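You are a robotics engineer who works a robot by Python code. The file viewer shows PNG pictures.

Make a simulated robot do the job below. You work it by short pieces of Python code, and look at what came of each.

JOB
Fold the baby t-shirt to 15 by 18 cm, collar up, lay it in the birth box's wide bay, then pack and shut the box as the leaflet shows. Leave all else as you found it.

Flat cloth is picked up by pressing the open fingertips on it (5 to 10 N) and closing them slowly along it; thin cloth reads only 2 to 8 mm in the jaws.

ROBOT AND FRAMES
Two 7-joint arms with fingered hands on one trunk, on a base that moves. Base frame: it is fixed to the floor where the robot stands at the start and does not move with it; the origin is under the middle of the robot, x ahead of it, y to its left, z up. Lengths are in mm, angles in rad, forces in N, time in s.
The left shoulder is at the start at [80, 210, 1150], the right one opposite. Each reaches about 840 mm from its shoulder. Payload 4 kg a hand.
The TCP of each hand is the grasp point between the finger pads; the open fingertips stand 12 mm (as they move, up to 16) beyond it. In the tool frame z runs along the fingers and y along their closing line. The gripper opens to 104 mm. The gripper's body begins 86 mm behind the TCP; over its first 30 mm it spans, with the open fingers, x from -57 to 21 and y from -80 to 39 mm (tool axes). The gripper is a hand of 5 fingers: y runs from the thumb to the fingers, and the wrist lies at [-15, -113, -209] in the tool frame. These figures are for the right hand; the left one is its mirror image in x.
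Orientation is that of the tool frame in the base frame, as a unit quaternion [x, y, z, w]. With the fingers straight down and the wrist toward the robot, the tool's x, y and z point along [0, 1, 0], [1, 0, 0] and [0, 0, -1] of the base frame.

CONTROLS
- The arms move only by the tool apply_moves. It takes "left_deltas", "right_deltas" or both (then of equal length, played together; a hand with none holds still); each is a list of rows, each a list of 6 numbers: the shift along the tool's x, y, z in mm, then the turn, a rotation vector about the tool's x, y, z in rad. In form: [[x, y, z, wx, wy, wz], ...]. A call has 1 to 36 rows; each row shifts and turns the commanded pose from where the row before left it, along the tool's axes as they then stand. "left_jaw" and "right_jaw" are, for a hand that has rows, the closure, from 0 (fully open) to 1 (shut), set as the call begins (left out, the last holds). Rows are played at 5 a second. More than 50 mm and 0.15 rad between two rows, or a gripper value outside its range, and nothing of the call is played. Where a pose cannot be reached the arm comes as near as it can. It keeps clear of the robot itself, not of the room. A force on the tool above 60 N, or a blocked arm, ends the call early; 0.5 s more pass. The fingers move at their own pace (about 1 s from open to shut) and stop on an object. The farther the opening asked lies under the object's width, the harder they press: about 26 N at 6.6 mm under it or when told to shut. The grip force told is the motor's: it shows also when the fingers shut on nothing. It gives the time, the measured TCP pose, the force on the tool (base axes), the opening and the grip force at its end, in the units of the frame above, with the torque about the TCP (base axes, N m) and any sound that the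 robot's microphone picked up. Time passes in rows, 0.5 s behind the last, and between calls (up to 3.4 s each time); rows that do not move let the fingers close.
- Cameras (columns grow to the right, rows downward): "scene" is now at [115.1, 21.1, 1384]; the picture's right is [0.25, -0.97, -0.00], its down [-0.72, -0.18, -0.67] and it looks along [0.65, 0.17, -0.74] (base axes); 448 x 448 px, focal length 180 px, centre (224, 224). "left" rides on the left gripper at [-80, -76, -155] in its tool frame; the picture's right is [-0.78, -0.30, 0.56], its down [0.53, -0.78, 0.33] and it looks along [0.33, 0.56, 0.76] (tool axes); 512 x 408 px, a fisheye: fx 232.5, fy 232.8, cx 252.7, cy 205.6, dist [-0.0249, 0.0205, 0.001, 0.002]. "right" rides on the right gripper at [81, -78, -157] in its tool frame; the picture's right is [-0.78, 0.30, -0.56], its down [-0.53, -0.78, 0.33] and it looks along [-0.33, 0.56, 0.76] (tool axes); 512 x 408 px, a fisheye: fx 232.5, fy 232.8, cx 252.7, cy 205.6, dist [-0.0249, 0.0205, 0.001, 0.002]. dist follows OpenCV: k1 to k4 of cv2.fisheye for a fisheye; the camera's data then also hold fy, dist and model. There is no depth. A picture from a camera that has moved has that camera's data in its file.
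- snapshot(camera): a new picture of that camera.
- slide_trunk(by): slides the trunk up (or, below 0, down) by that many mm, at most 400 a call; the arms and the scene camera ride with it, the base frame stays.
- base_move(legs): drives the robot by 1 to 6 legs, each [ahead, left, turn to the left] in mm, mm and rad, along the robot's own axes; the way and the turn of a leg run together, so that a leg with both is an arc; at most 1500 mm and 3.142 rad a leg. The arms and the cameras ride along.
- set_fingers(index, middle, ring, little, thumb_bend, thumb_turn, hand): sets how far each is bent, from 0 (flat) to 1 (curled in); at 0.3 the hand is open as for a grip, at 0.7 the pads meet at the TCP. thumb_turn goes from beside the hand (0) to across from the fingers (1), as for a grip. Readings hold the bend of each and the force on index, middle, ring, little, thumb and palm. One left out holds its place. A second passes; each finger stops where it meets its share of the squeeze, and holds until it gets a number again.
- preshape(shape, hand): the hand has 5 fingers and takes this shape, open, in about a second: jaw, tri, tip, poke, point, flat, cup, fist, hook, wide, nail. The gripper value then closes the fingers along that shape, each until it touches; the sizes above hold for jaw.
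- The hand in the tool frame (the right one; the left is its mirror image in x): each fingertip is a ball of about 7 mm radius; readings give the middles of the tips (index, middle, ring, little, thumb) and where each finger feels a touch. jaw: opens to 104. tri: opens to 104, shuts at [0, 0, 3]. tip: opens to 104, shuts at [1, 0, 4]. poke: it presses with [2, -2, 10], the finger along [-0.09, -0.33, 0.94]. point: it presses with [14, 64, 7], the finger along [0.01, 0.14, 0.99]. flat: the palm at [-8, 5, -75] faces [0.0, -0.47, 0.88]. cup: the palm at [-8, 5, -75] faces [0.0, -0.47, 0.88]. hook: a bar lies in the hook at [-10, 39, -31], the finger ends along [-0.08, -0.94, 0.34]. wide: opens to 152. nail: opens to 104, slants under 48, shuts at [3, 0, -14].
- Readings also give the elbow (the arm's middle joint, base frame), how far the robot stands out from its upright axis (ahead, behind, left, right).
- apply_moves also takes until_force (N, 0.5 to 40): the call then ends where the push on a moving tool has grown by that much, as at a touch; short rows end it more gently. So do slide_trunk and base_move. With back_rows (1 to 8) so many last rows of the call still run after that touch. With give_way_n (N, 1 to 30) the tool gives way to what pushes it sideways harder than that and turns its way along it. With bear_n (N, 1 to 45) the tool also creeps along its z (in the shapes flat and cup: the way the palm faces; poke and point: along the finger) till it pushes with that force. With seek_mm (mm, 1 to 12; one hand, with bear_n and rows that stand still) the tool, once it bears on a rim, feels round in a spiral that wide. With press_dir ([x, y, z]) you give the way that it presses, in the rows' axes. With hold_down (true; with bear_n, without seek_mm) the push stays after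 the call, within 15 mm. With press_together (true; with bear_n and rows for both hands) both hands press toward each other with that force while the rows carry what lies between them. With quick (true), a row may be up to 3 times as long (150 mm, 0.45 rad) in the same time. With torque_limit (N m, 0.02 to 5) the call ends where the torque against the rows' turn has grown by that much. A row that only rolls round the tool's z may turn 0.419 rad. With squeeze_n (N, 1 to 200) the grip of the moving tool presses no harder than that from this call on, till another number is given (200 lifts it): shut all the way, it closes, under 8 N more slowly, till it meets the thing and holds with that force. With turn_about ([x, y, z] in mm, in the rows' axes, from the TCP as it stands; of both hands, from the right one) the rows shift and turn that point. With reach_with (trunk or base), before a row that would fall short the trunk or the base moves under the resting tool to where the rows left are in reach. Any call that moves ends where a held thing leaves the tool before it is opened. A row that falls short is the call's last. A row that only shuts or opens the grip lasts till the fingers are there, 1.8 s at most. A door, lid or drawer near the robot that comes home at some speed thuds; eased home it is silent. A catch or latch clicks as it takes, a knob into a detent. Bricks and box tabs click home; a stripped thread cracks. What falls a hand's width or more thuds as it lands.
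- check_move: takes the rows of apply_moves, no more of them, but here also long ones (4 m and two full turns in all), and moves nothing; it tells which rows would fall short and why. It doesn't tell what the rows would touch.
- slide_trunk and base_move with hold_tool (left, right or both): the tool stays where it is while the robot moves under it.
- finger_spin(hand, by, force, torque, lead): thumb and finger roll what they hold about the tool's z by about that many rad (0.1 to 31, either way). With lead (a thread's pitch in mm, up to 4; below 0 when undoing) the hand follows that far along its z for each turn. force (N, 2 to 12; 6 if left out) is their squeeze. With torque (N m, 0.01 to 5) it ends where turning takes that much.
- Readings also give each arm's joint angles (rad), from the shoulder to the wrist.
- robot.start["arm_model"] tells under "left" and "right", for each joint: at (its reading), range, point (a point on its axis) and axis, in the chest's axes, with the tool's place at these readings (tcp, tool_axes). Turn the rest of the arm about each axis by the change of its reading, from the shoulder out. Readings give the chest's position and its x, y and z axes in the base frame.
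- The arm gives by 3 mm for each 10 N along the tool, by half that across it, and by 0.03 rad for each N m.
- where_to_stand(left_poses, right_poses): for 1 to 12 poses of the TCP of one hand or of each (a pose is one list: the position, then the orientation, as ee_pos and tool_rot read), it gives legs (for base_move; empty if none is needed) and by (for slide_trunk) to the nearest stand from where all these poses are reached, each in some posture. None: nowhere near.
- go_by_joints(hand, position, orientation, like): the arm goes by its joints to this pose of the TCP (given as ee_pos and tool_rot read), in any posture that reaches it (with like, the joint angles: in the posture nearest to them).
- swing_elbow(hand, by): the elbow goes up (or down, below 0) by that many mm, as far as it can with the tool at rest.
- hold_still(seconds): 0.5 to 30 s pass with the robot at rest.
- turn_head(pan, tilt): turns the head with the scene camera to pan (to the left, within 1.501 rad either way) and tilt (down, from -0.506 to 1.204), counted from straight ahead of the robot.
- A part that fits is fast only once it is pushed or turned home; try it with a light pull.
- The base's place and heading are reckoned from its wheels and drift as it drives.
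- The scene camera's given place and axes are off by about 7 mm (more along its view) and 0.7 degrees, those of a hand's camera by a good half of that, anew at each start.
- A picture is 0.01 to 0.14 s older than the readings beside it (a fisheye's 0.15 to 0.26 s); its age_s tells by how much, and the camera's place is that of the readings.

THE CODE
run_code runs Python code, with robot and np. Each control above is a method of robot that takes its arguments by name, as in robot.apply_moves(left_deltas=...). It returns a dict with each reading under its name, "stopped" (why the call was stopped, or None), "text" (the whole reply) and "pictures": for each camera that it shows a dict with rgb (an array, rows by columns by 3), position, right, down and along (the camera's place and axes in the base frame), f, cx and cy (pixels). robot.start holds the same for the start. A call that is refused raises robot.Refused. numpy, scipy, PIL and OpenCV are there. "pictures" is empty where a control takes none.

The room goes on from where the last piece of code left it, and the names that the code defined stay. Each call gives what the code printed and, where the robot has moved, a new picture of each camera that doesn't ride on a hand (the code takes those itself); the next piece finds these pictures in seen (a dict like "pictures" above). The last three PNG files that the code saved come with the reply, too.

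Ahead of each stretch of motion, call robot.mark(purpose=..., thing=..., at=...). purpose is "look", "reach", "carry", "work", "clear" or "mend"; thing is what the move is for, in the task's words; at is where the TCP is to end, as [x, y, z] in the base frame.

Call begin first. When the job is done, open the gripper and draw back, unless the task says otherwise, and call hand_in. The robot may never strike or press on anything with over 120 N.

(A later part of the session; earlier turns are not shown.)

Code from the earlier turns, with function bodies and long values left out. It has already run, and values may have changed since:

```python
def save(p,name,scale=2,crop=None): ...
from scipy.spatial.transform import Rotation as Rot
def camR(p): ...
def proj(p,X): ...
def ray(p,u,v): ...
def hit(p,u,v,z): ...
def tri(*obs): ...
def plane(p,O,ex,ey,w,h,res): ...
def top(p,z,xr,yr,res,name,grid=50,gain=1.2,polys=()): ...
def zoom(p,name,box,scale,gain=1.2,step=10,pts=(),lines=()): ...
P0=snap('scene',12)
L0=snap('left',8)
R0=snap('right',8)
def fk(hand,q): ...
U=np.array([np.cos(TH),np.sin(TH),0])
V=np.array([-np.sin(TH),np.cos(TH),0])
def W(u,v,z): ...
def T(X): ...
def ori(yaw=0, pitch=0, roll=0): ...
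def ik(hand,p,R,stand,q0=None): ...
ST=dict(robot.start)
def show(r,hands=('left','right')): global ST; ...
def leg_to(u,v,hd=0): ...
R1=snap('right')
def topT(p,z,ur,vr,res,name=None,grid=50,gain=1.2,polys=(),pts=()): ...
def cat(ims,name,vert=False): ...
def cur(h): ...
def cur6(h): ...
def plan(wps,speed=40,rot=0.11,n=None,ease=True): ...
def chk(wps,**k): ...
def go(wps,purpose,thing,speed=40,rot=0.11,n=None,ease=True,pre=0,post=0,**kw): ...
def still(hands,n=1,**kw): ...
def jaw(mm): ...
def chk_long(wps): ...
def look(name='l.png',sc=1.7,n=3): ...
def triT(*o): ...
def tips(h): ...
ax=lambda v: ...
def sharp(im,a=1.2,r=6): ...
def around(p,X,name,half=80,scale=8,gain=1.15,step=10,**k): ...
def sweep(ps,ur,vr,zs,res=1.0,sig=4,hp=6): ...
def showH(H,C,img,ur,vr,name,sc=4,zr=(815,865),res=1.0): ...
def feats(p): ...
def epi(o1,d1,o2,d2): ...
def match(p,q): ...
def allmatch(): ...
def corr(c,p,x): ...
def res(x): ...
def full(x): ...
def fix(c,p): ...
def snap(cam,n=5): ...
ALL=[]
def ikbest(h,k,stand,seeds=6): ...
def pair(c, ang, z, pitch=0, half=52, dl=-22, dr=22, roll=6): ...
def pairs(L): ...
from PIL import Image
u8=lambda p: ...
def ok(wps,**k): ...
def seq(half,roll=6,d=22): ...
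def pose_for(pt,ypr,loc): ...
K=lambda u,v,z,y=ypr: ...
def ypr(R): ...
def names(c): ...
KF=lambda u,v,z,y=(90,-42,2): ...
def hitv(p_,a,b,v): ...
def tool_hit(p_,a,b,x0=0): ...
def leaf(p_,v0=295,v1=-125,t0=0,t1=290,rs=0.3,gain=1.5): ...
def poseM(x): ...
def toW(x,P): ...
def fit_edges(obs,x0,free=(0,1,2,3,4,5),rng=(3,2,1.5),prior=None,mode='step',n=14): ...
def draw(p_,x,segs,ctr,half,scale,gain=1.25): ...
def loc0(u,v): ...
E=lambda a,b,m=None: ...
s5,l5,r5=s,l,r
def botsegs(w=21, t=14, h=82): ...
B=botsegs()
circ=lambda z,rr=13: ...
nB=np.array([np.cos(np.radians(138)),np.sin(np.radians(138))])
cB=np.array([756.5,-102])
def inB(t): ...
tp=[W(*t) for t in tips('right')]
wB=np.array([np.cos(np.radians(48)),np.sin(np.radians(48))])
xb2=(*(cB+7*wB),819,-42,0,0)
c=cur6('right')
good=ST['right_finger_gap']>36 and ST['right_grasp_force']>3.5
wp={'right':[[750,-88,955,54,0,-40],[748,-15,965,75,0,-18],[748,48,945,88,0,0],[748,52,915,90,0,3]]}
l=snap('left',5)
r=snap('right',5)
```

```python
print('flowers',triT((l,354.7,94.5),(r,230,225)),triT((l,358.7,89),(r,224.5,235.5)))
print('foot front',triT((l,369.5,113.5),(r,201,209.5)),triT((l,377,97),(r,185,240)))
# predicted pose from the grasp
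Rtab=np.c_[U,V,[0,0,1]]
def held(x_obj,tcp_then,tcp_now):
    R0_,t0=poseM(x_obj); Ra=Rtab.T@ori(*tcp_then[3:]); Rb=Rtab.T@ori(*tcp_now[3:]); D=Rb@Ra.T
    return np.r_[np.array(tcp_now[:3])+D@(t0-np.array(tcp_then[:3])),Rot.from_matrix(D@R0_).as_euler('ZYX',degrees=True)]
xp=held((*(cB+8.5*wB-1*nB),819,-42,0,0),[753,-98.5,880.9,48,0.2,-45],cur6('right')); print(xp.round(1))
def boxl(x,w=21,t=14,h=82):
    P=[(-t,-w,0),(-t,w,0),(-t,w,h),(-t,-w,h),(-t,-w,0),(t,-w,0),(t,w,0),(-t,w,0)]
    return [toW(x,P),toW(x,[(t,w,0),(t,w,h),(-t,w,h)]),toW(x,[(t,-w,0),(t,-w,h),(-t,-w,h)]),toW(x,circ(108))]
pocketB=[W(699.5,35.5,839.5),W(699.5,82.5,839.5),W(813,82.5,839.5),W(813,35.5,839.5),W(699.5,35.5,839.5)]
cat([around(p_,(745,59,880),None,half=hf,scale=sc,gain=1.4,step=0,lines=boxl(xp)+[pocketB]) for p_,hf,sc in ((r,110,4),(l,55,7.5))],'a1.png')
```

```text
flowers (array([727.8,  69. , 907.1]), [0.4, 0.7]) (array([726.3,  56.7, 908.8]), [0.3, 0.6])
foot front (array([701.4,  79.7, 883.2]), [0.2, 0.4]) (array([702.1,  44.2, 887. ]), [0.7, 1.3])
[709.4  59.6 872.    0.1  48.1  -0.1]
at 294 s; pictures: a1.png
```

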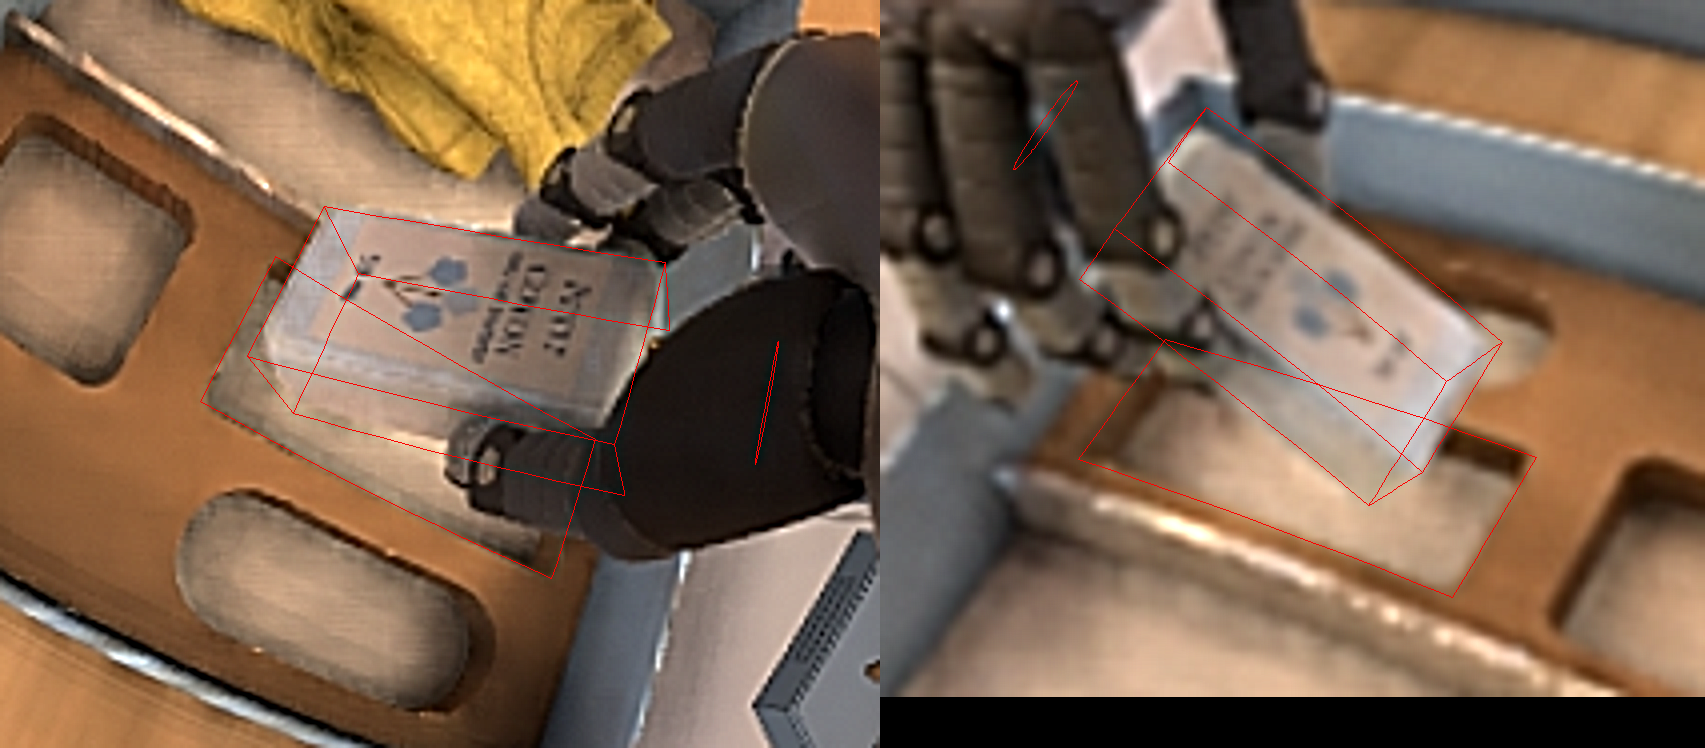

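```python
o=[90,0,2]
go({'right':[[749,49.5,895,90,0,3],[749,49.5,880,90,0,3],[758,49.5,871,*o],[758,49.5,866,*o]]},'carry','bottle',speed=7,until_force=6)
print(ST['right_fingertips'])
l=snap('left',3); r=snap('right',3)
cat([around(p_,(745,59,850),None,half=hf,scale=sc,gain=1.4,step=0,lines=[pocketB]) for p_,hf,sc in ((r,110,4),(l,55,7.5))],'a1.png')
```

```text
t 296.5 stopped: None base [292.2, 160.4, 0.199] chest z 1198.0
  right uvz [757.9  50.2 865.6] F [1.6, -0.3, 1.1] gap 40.8 grip 4.5 ff [2.6, 2.2, 0.0, 0.1, 5.2, 0.0] elb [ 599. -306. 1097.]
  # right joints allow a turn about the tool's z of: [3.316, -2.443]
    right ypr [90.  -0.1  2. ] q [ 0.75  1.22 -1.67  1.56  1.72 -1.03 -0.85]
[[8.8, 36.3, 7.3], [-14.4, 35.0, 8.5], [-26.8, 59.7, -1.8], [-39.7, 33.8, -18.7], [1.9, -19.1, 3.8]]
at 296 s; pictures: scene, a1.png
```

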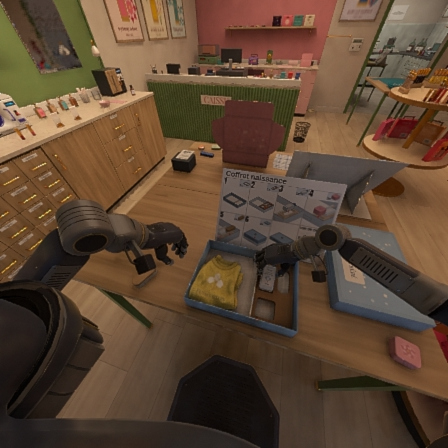

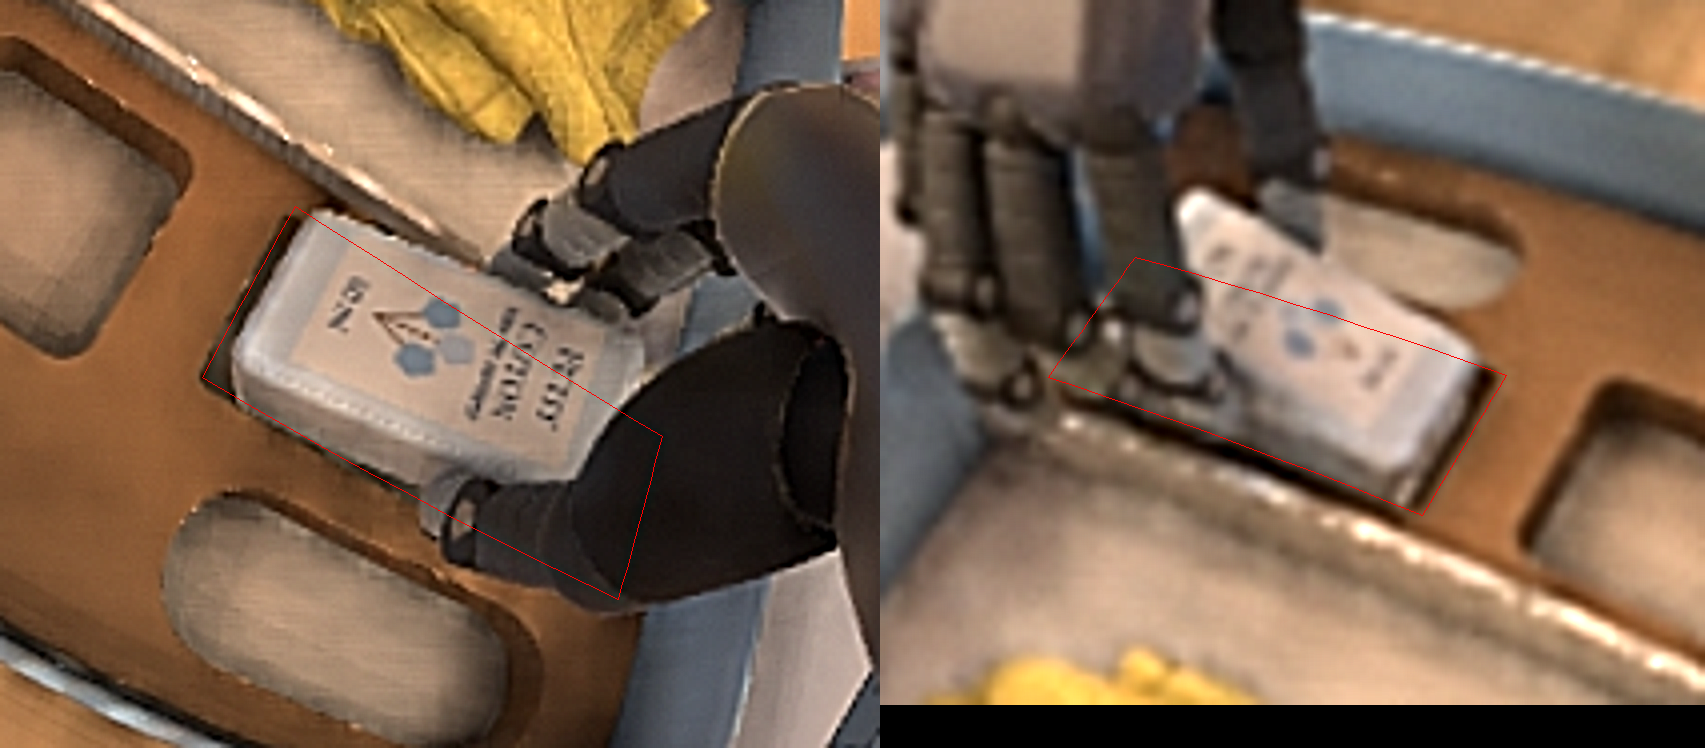

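```python
go({'right':[[755.5,49.8,860,90,0,1],[753.5,49.8,853,90,0,0]]},'carry','bottle',speed=4,until_force=3.5)
print(ST['right_fingertips']); print(tips('right'))
l=snap('left',3); r=snap('right',3)
cat([around(p_,(745,59,850),None,half=hf,scale=sc,gain=1.4,step=0,lines=[pocketB]) for p_,hf,sc in ((r,110,4),(l,55,7.5))],'a1.png')
```

```text
t 298.1 stopped: stopped in row 5 (right hand): the force on the tool changed by as much as was asked; the commanded pose now lies on the row's line, as far along as the tool got base [292.1, 160.4, 0.199] chest z 1197.7
  right uvz [752.2  48.4 855.9] F [0.6, -0.5, 0.8] gap 40.8 grip 4.4 ff [2.6, 2.3, 0.0, 0.1, 4.5, 0.0] elb [ 594. -306. 1095.]
  # right joints allow a turn about the tool's z of: [2.269, -2.443]
  # stopped in row 5 (right hand): the force on the tool changed by as much as was asked; the commanded pose now lies on the row's line, as far along as the tool got
    right ypr [90.   0.1  0.3] q [ 0.77  1.21 -1.7   1.59  1.68 -0.98 -0.85]
[[8.8, 36.3, 7.3], [-14.4, 35.8, 8.2], [-27.8, 62.1, -2.4], [-39.7, 33.8, -18.7], [2.3, -20.3, 4.6]]
[[743.396  84.698 848.743]
 [766.59   84.183 847.707]
 [780.071 110.446 858.295]
 [792.044  82.096 874.454]
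 [749.869  28.086 851.262]]
at 298 s; pictures: scene, a1.png
```

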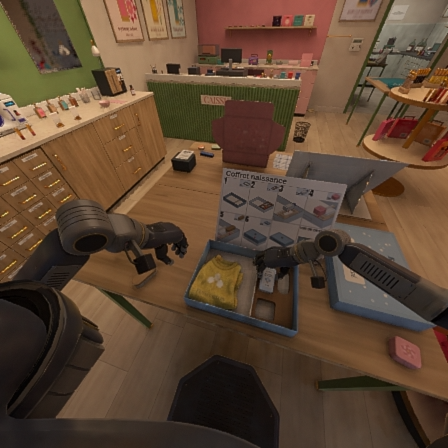

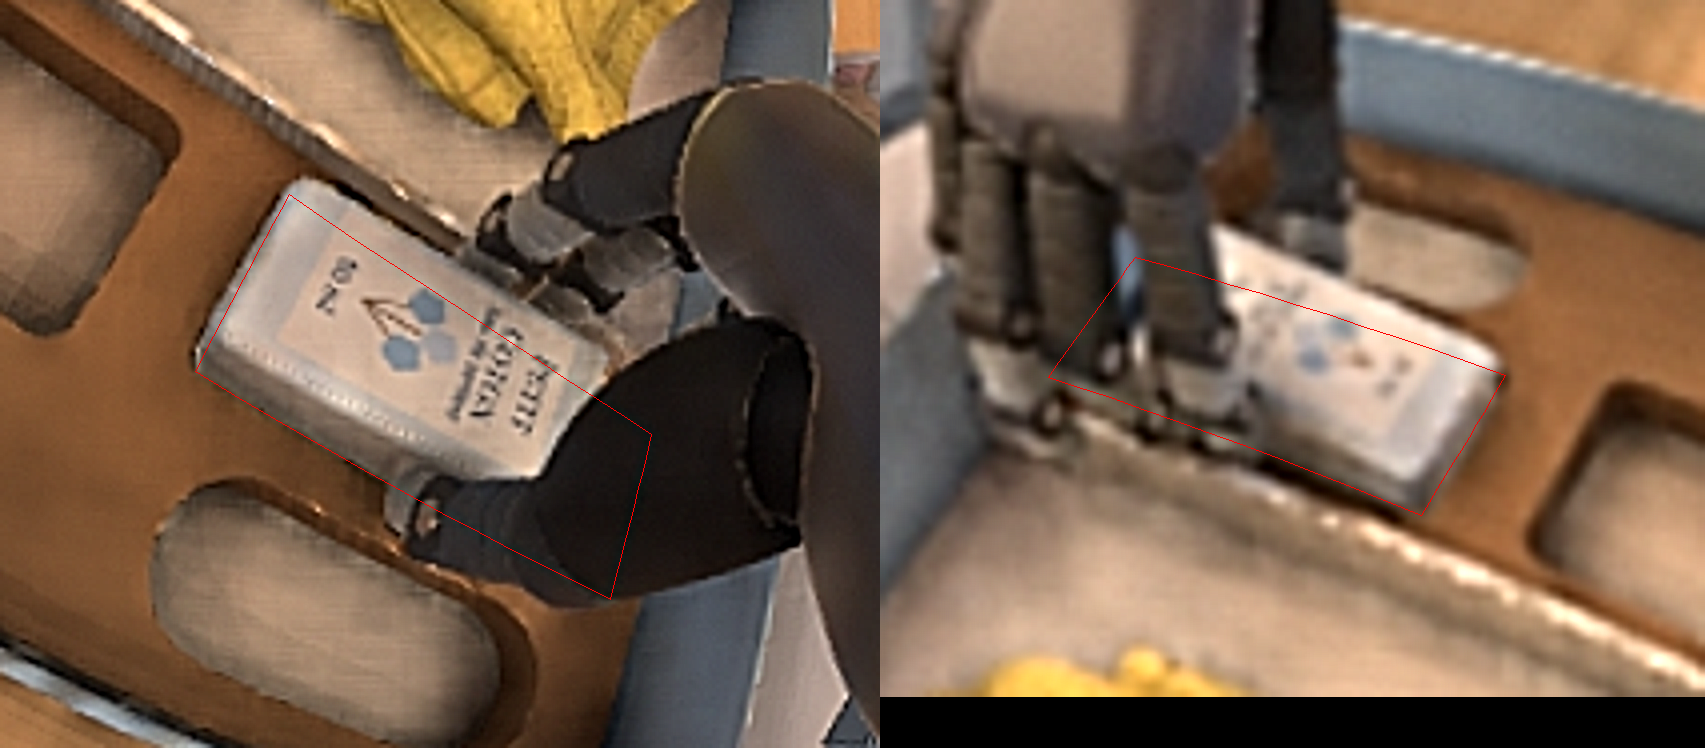

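```python
print(ST['right_bend'])
robot.mark(purpose='clear',thing='bottle',at=W(*cur6('right')[:3]).round(1).tolist())
show(robot.set_fingers(index=.41,middle=.42,thumb_bend=.56,hand='right'),hands=['right'])
print(ST['right_fingertips'])
l=snap('left',3); r=snap('right',3)
cat([around(p_,(745,59,850),None,half=hf,scale=sc,gain=1.4,step=0,lines=[pocketB]) for p_,hf,sc in ((r,110,4),(l,55,7.5))],'a1.png')
```

```text
[0.46, 0.46, 0.3, 0.53, 0.65, 1.0]
t 299.4 stopped: None base [292.2, 160.4, 0.199] chest z 1197.7
  right uvz [752.7  48.4 856.2] F [-0.7, -2.7, 1.1] gap 57.4 grip 1.4 ff [0.2, 2.8, 0.0, 0.0, 0.0, 0.0] elb [ 594. -306. 1095.]
[[8.9, 41.4, 5.9], [-14.4, 40.7, 9.6], [-28.2, 66.2, -2.0], [-39.7, 33.8, -18.7], [1.3, -30.7, 4.3]]
at 299 s; pictures: scene, a1.png
```

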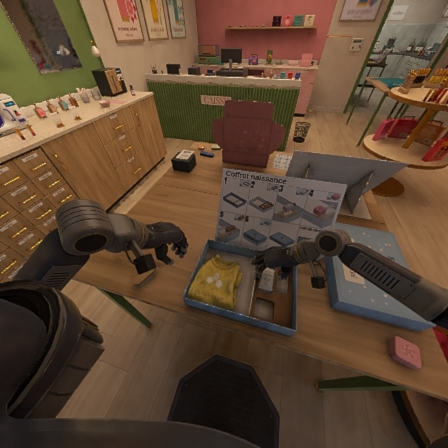

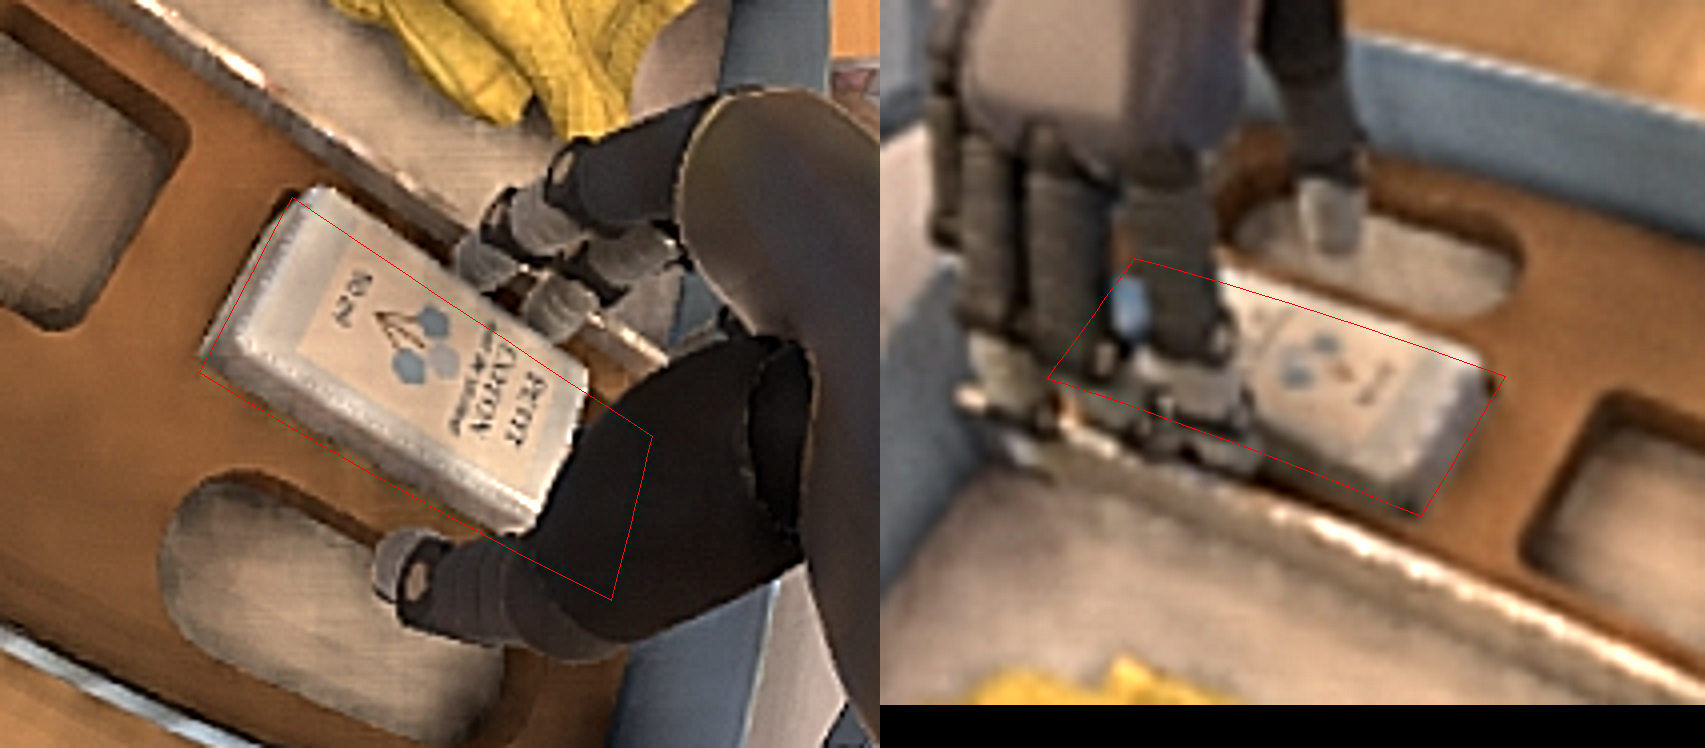

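```python
robot.mark(purpose='look',thing='soap',at=W(*cur6('right')[:3]).round(1).tolist())
show(robot.turn_head(pan=-0.45,tilt=0.85),hands=['right'])
s=snap('scene',5); s6=s
Image.fromarray(np.clip(s['rgb']*1.2,0,255).astype(np.uint8)).resize((1120,1120),Image.LANCZOS).save('s.png')
print(T(s['position']))
```

```text
t 300.8 stopped: None base [292.1, 160.4, 0.199] chest z 1197.7
  right uvz [751.9  48.8 856.1] F [-0.2, -1.1, -0.2] gap 57.3 grip 0.8 ff [0.0, 1.1, 0.0, 0.0, 0.0, 0.0] elb [ 594. -306. 1095.]
[ 414.906   63.61  1427.01 ]
at 301 s; pictures: scene, s.png
```

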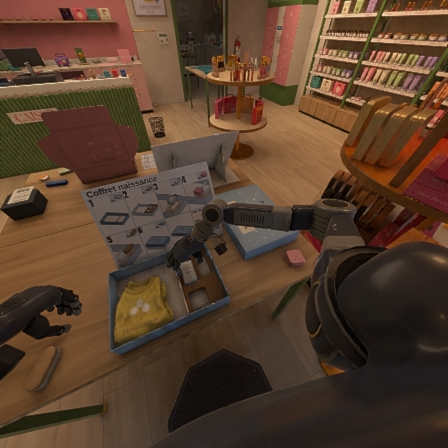

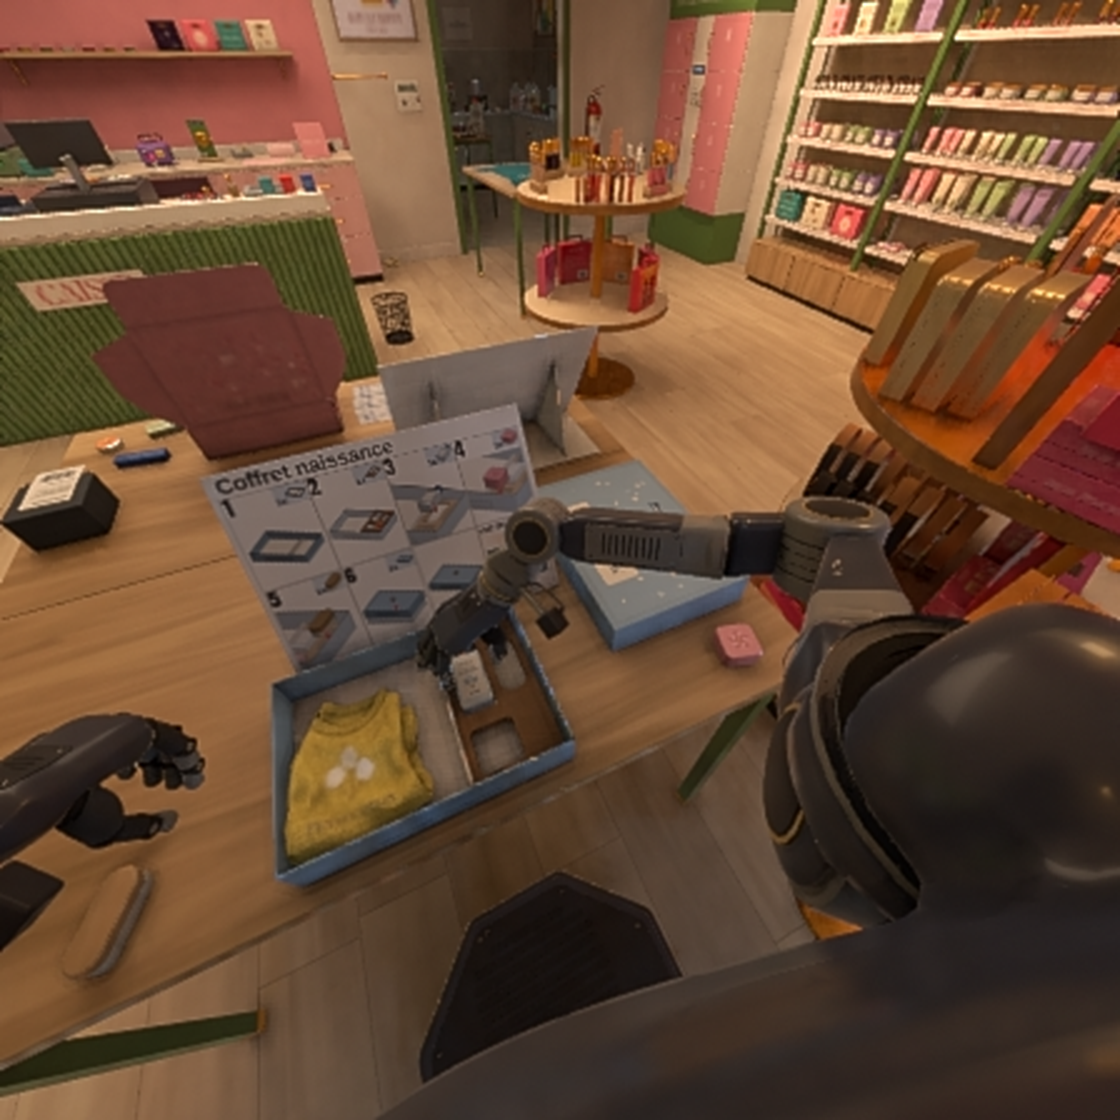

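```python
f0=hit(s,597/2.5,376/2.5,0); print('far display foot',T(f0).round())
def hgt(px,xy):
    d=ray(s,*px); o=s['position']; t=((xy[:2]-o[:2])@d[:2])/(d[:2]@d[:2]); return (o+t*d)
zt=hgt((600/2.5,190/2.5),f0)[2]; zl=hgt((596/2.5,296/2.5),f0)[2]; print('tiers',zt,zl, 'radius',np.linalg.norm(hit(s,517/2.5,192/2.5,zt)-hit(s,685/2.5,192/2.5,zt))/2)
for z in (zt-60,zt,zt+60):
    P=np.array([T(hit(s,a/2.5,b/2.5,z))[:2] for a,b in [(862,350),(856,378),(872,408),(915,445),(980,480),(1050,505),(1118,522)]]); 
    A_=np.c_[2*P,np.ones(len(P))]; c_=np.linalg.lstsq(A_,(P**2).sum(1),rcond=None)[0]; print(round(z),P.round().tolist(),'centre',c_[:2].round(),'r',np.sqrt(c_[2]+c_[0]**2+c_[1]**2).round())
lo=fix('left',ALL[70][1]); print('near foot',T(hit(lo,762/1.5,262/1.5,15)).round())
print('table right edge',T(hit(s,745/2.5,575/2.5,819)).round(),T(hit(s,795/2.5,635/2.5,819)).round())
st=(316,107,1.3,1198)
for k in ([639,-322,848,72,0,0],[639,-322,848,-18,0,0],[639,-322,900,-18,0,0],[639,-322,900,-18,-10,0],[647,52,850,90,0,0]):
    q=ik('right',W(*k[:3]),ori(*k[3:]),st,ST['right_joint angles']); R_=ori(*k[3:]); print(k,round(q[1],1),round(q[2],2),q[0].round(2),T(q[3]).round(),'wrist',T(W(*k[:3])+R_@[-15,-113,-209]).round())
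cat([topT(p_,849,(590,690),(-370,-270),0.2,gain=1.4,grid=10) for p_ in (s6,s5)],'a1.png')
```

```text
far display foot [ 3024. -1362.     0.]
tiers 982.3815714011557 488.9034029292769 radius 424.9411706321196
922 [[1180.0, -1129.0], [1074.0, -991.0], [959.0, -912.0], [824.0, -872.0], [700.0, -880.0], [607.0, -921.0], [537.0, -976.0]] centre [  798. -1279.] r 405.0
982 [[1089.0, -987.0], [995.0, -866.0], [894.0, -796.0], [775.0, -761.0], [666.0, -768.0], [584.0, -804.0], [522.0, -852.0]] centre [  753. -1120.] r 357.0
1042 [[998.0, -845.0], [917.0, -740.0], [830.0, -680.0], [726.0, -650.0], [632.0, -656.0], [562.0, -687.0], [508.0, -729.0]] centre [ 707. -960.] r 309.0
near foot [ 195. -682.   15.]
table right edge [ 751. -439.  819.] [ 620. -429.  819.]
[639, -322, 848, 72, 0, 0] 0.0 0.16 [ 1.71  1.48 -1.99  1.45  2.23 -1.18 -1.76] [ 346. -397. 1179.] wrist [ 618. -434. 1057.]
[639, -322, 848, -18, 0, 0] 0.0 0.12 [ 1.74  1.79 -2.42  2.05  0.22 -0.41  1.64] [ 342. -385. 1279.] wrist [ 527. -301. 1057.]
[639, -322, 900, -18, 0, 0] 0.0 0.07 [ 1.79  1.97 -2.3   2.14  0.51 -0.35  1.46] [ 329. -364. 1327.] wrist [ 527. -301. 1109.]
[639, -322, 900, -18, -10, 0] 0.0 0.1 [ 1.76  1.92 -2.15  2.05  1.22 -0.52  0.82] [ 334. -372. 1312.] wrist [ 563. -313. 1125.]
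[647, 52, 850, 90, 0, 0] 0.0 0.6 [ 1.06  0.84 -1.72  1.96  1.24 -1.21 -0.69] [ 496. -305.  999.] wrist [ 662.  -61. 1059.]
at 301 s; pictures: a1.png
```

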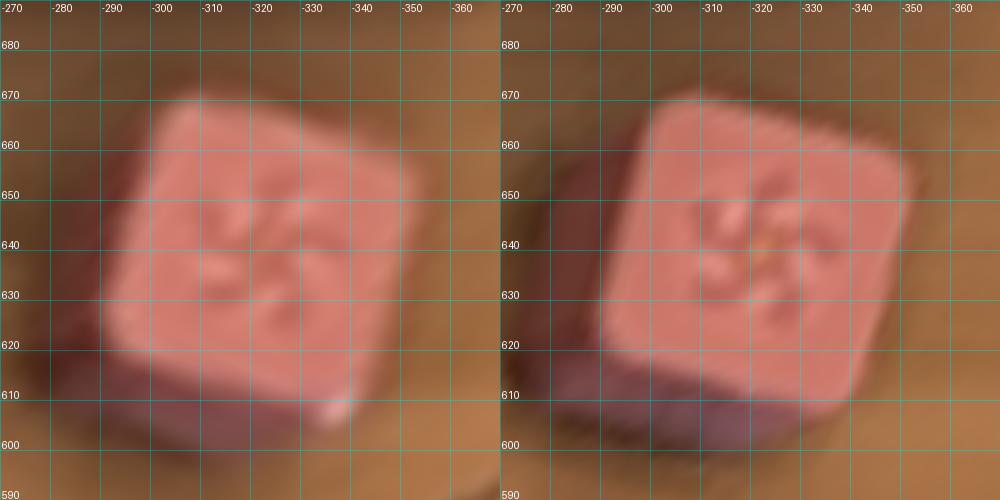

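```python
print('orange bits',T(hit(s,830/2.5,922/2.5,15)).round(),[T(hit(s,1030/2.5,580/2.5,z)).round().tolist() for z in (490,800,980)])
ims=[np.clip(np.asarray(p_['rgb'],float)*1.2,0,255).astype(np.uint8) for p_ in (R0,L0,R1,ALL[70][1],ALL[77][1],ALL[120][1])]
Image.fromarray(np.vstack([np.hstack(ims[:3]),np.hstack(ims[3:])])).save('a1.png')
Image.fromarray(np.clip(np.asarray(P0['rgb'],float)*1.2,0,255).astype(np.uint8)).resize((896,896)).save('a2.png')
```

```text
orange bits [ 223. -564.   15.] [[607.0, -1393.0, 490.0], [543.0, -911.0, 800.0], [506.0, -631.0, 980.0]]
at 301 s; pictures: a1.png, a2.png
```

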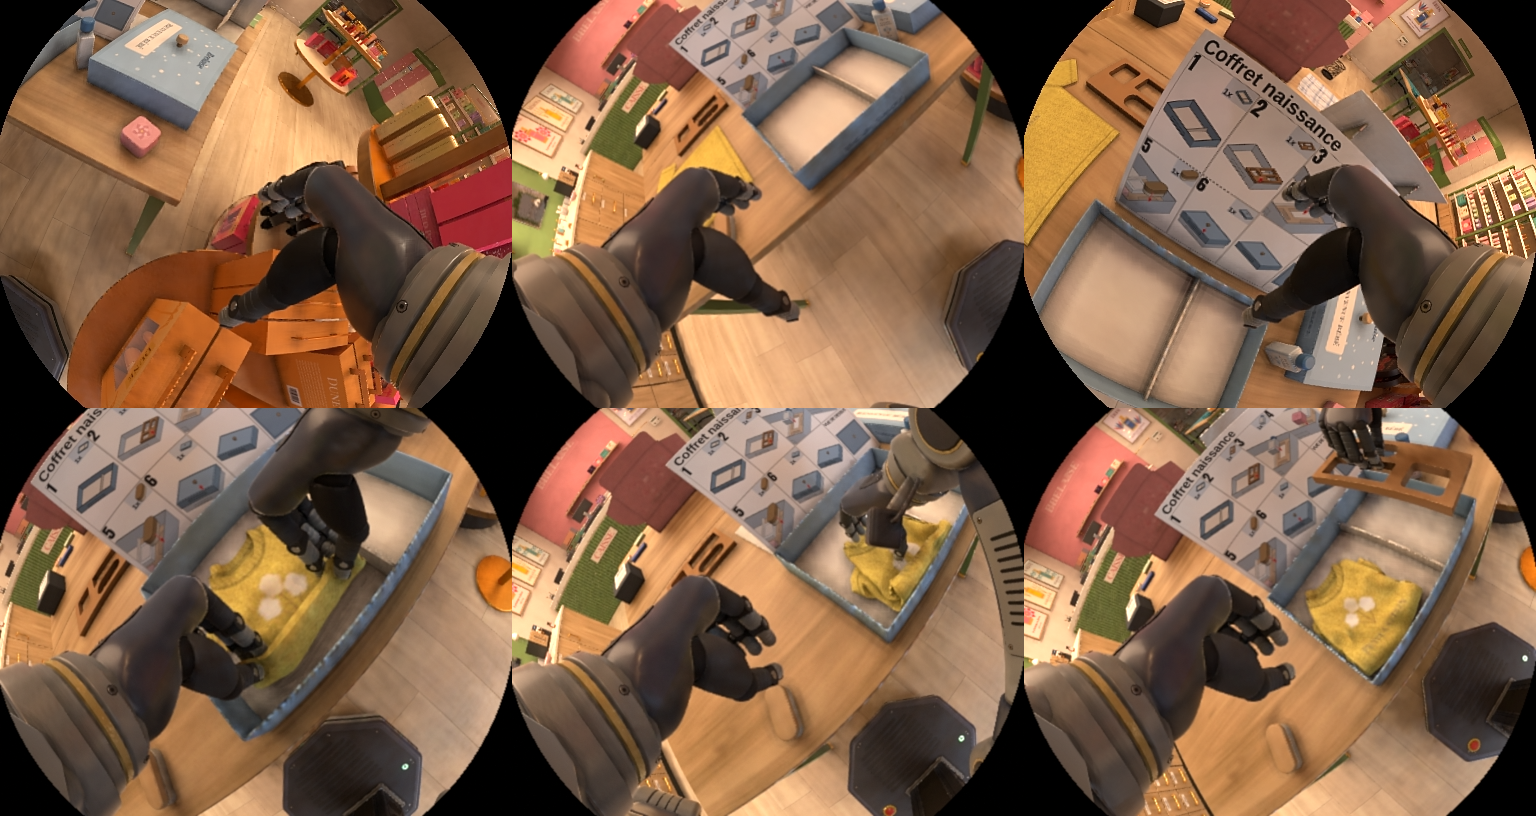

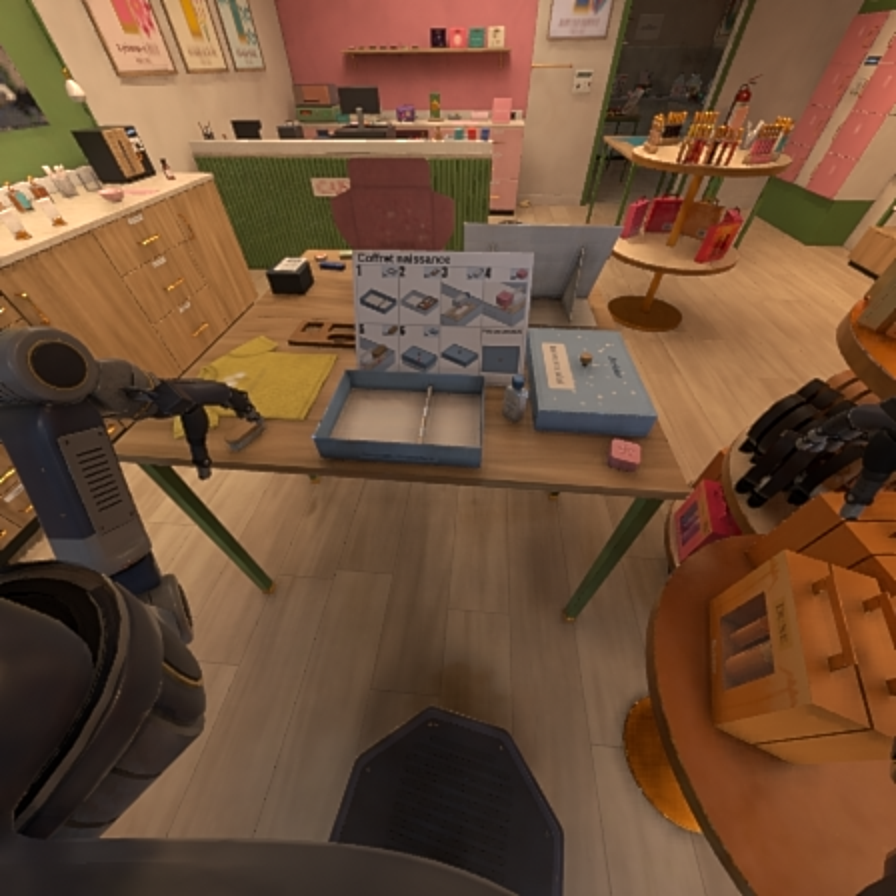

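```python
P0f,R0f=fix('scene',P0),fix('right',R0)
print('foot',[T(hit(P0f,a/2,b/2,15))[:2].round().tolist() for a,b in [(640,700),(624,740),(640,785),(690,830)]])
for z in (600,700,750,800,850):
    o=[]
    for p_,pp in ((P0f,[(a/2,b/2) for a,b in [(755,535),(700,550),(662,592),(649,650),(662,730),(700,825),(740,890)]]),(R0f,[(67,395),(75,335),(100,293),(140,266),(190,251),(225,251)])):
        P=np.array([T(hit(p_,a,b,z))[:2] for a,b in pp]); A_=np.c_[2*P,np.ones(len(P))]; c_=np.linalg.lstsq(A_,(P**2).sum(1),rcond=None)[0]; o.append((c_[:2].round().tolist(),np.sqrt(c_[2]+c_[0]**2+c_[1]**2).round()))
    print(z,o)
cat([zoom(P0f,None,(330,220,448,400),4.5),zoom(R0f,None,(80,240,380,408),3.3,step=20)],'a1.png')
```

```text
foot [[357.0, -584.0], [253.0, -510.0], [157.0, -530.0], [80.0, -635.0]]
600 [([229.0, -750.0], np.float64(386.0)), ([200.0, -703.0], np.float64(387.0))]
700 [([214.0, -655.0], np.float64(336.0)), ([232.0, -646.0], np.float64(319.0))]
750 [([207.0, -608.0], np.float64(311.0)), ([248.0, -618.0], np.float64(285.0))]
800 [([199.0, -560.0], np.float64(287.0)), ([264.0, -589.0], np.float64(251.0))]
850 [([192.0, -513.0], np.float64(262.0)), ([280.0, -561.0], np.float64(217.0))]
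at 301 s; pictures: a1.png
```

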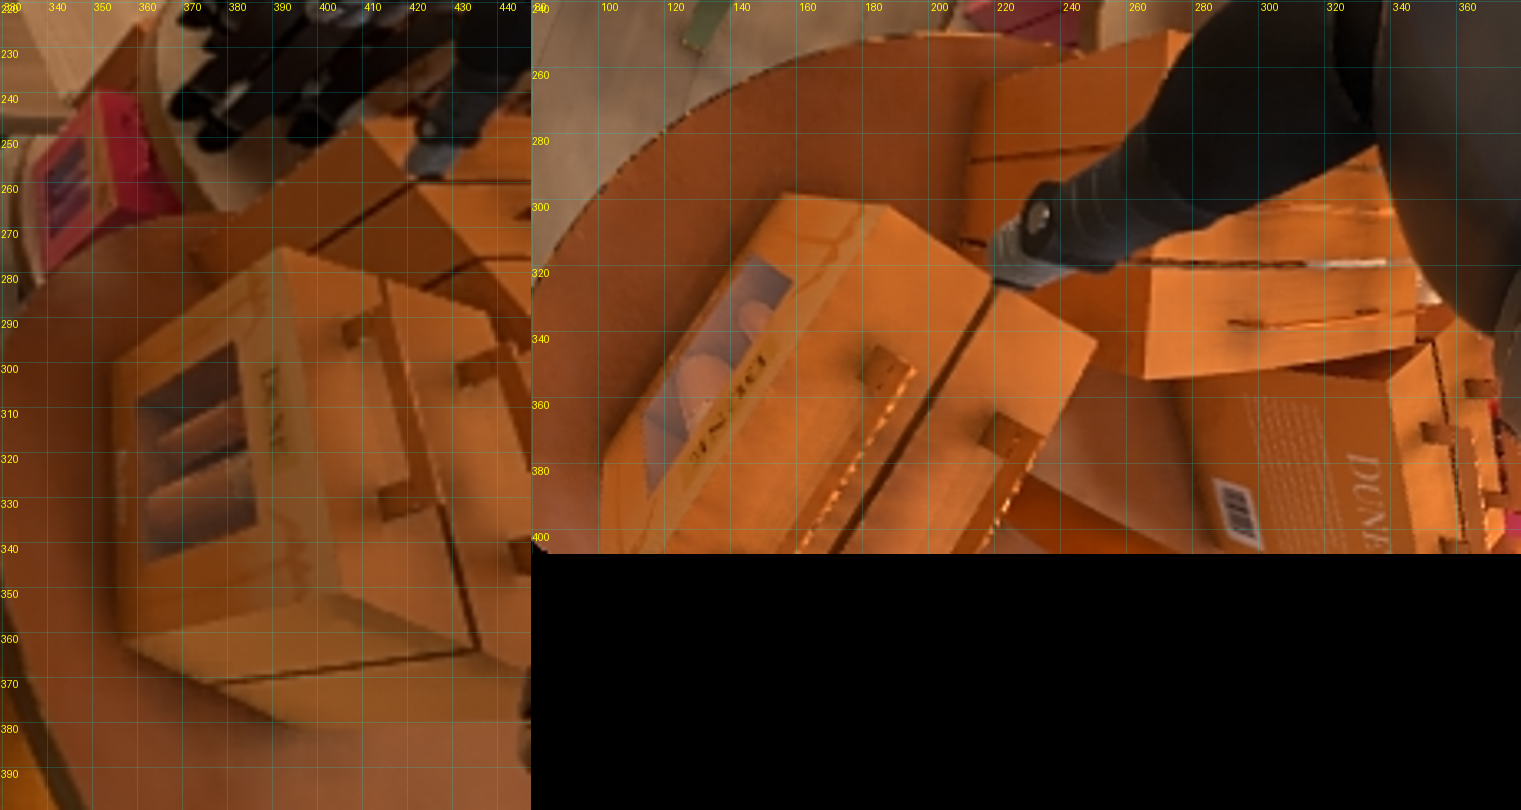

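```python
print(triT((P0f,392,274.5),(R0f,188,302)),triT((P0f,355,301),(R0f,156,298)),triT((P0f,409,245),(R0f,273,249)),triT((P0f,438,289),(R0f,251,343)),triT((P0f,413,289),(R0f,195,351)))
c=cur6('right')
wpa={'right':[[c[0],c[1]-1.5,885,90,0,0],[735,20,930,88,0,0],[670,-200,935,78,0,0],[639,-318,900,75,0,0]]}
wpb={'right':[[c[0],c[1]-1.5,885,90,0,0],[735,20,935,80,0,0],[670,-200,945,25,0,0],[639,-318,900,-15,0,0]]}
for w_ in (wpa,wpb): ok(w_,speed=35)
```

```text
(array([ 398.6, -464.9,  904. ]), [0.0, 0.0]) (array([ 398.8, -464.9,  701.3]), [0.2, 0.4]) (array([ 499.8, -562.8,  916.7]), [0.8, 1.3]) (array([ 362.5, -559.6,  907.2]), [0.4, 0.5]) (array([ 346.3, -475.4,  927.2]), [0.8, 1.3])
15 rows: ok
20 rows: ok
at 301 s; pictures: scene
```

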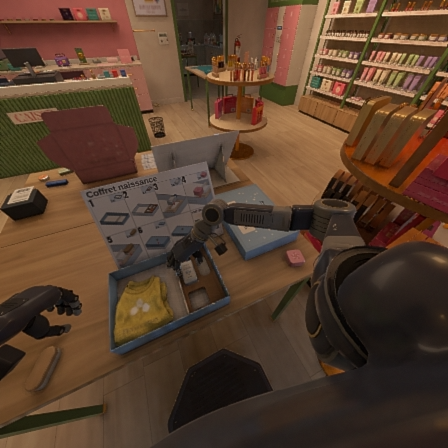

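```python
c=cur6('right')
go({'right':[[c[0],c[1]-1.5,872,90,0,0],[748,42,900,90,0,0]]},'clear','bottle',speed=22,n=3)
wp={'right':[[725,0,938,87,0,0],[665,-210,935,78,0,0],[639,-320,895,75,0,0]]}
if ok(wp,speed=38): go(wp,'reach','soap',speed=38,right_jaw=jaw(72),squeeze_n=14,post=1)
print(ST['right_fingertips'])
s=snap('scene',5); l=snap('left',5); r=snap('right',5); s7,l7,r7=s,l,r
cat([topT(p_,849,(590,690),(-370,-270),0.2,gain=1.4,grid=10) for p_ in (r,)]+[around(r,(639,-322,840),None,half=90,scale=3.4)],'a1.png')
cat([topT(p_,839.5,(580,850),(-60,120),0.35,gain=1.5,grid=20) for p_ in (s,l)]+[around(l,(712,35,850),None,half=80,scale=4)],'a2.png')
```

```text
t 301.9 stopped: None base [292.1, 160.4, 0.199] chest z 1198.2
  right uvz [747.3  40.4 899.6] F [-1.2, 0.4, 0.4] gap 56.0 grip 0.2 ff [0.0, 0.0, 0.1, 0.0, 0.1, 0.0] elb [ 588. -321. 1114.]
  # right joints allow a turn about the tool's z of: [3.142, -2.618]
    right ypr [89.8  0.   0.2] q [ 0.81  1.29 -1.64  1.67  1.73 -1.05 -0.8 ]
12 rows: ok
t 305.4 stopped: None base [292.1, 160.4, 0.199] chest z 1198.2
  right uvz [ 641.4 -318.5  893.8] F [-0.3, -0.2, 0.6] gap 73.3 grip 0.0 ff [0.0, 0.1, 0.1, 0.0, 0.0, 0.1] elb [ 330. -382. 1118.]
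  # right joints allow a turn about the tool's z of: [0.698, -1.92]
    right ypr [75.4 -0.1 -0.2] q [ 1.77  1.3  -1.62  1.51  1.95 -1.49 -1.59]
[[9.0, 43.3, 4.7], [-9.1, 43.6, 3.8], [-25.5, -7.1, -55.4], [-35.9, -8.2, -61.8], [-0.2, -44.0, 2.8]]
at 305 s; pictures: scene, a1.png, a2.png
```

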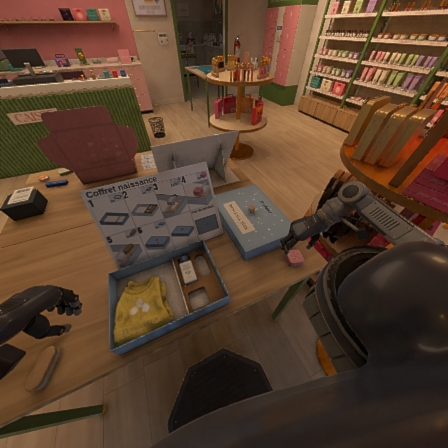

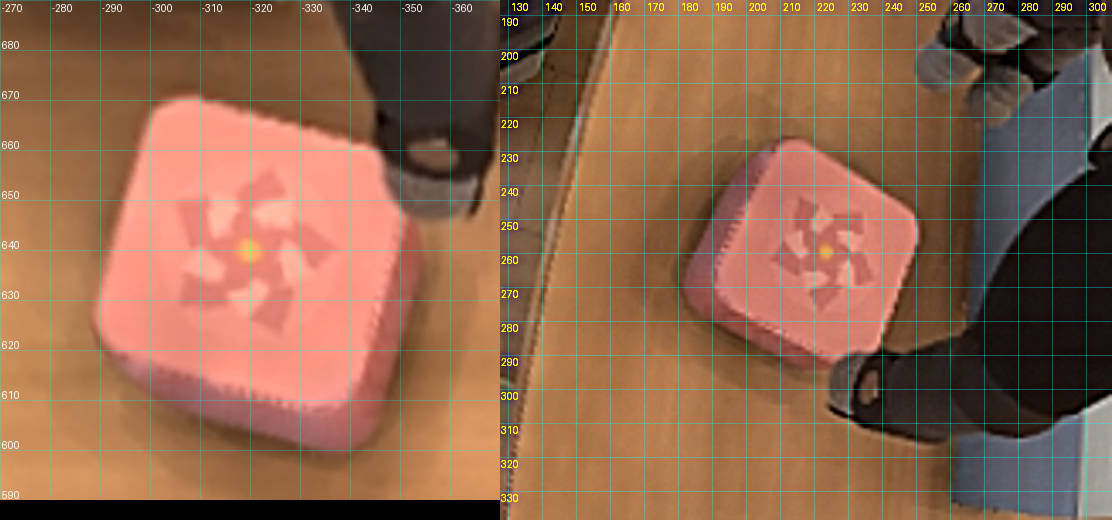

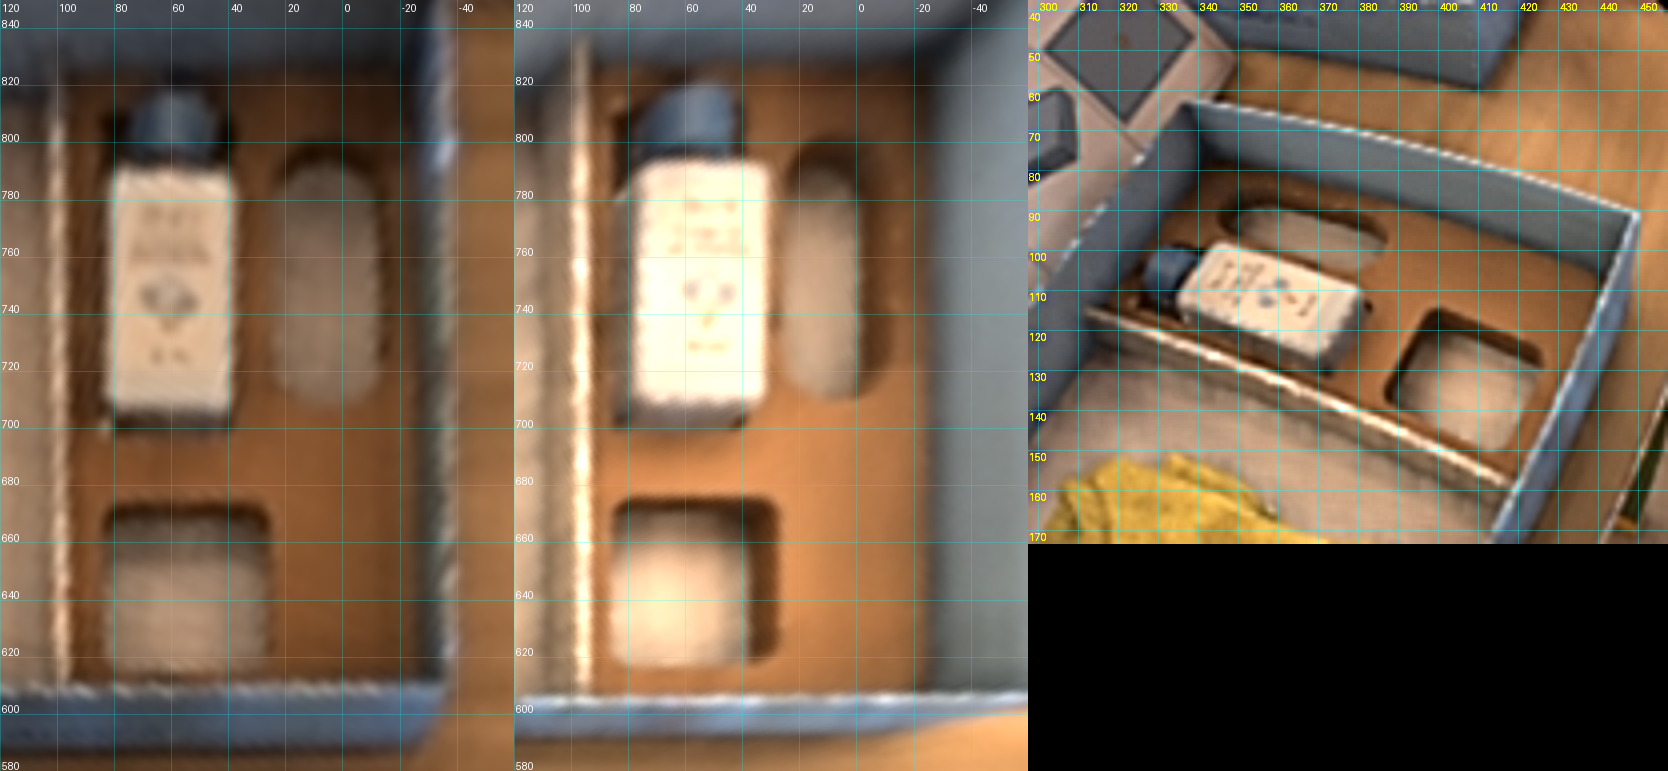

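```python
d=proj(s,W(640,-320,849)); print(d,triT((r,223.3,259.6),(s5,*proj(s5,W(639.5,-321.7,849)))))
go({'right':[[640,-320,865,76,0,0],[640,-320,847,76,0,0]]},'reach','soap',speed=14)
still(('right',),2,right_jaw=1.0,squeeze_n=14)
print(tips('right')); GS=cur6('right')
r=snap('right',3); rs_=r
cat([topT(p_,849,(590,690),(-370,-270),0.2,gain=1.4,grid=10) for p_ in (r,)]+[around(r,(639,-322,840),None,half=100,scale=3.2)],'a1.png')
```

```text
[294.092 255.628] (array([ 638.8, -320.2,  850.9]), [0.0, 0.0])
t 306.9 stopped: None base [292.2, 160.4, 0.199] chest z 1195.9
  right uvz [ 641.7 -320.3  848.1] F [-0.5, 0.3, 0.3] gap 73.3 grip 0.0 ff [0.0, 0.0, 0.0, 0.1, 0.0, 0.0] elb [ 335. -379. 1096.]
  # right joints allow a turn about the tool's z of: [1.047, -1.92]
    right ypr [76.   0.  -0.1] q [ 1.76  1.23 -1.69  1.44  1.9  -1.45 -1.67]
t 308.8 stopped: None base [292.2, 160.4, 0.199] chest z 1195.9
  right uvz [ 641.8 -320.4  848.1] F [0.1, -0.6, -0.1] gap 49.4 grip 13.6 ff [7.2, 7.0, 0.0, 0.0, 14.2, 0.1] elb [ 331. -380. 1098.]
  # right joints allow a turn about the tool's z of: [1.047, -1.92]
[[ 640.733 -289.339  843.545]
 [ 657.952 -293.439  843.98 ]
 [ 664.34  -334.142  910.333]
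 [ 674.758 -336.139  915.054]
 [ 633.621 -354.46   844.328]]
at 309 s; pictures: scene, a1.png
```

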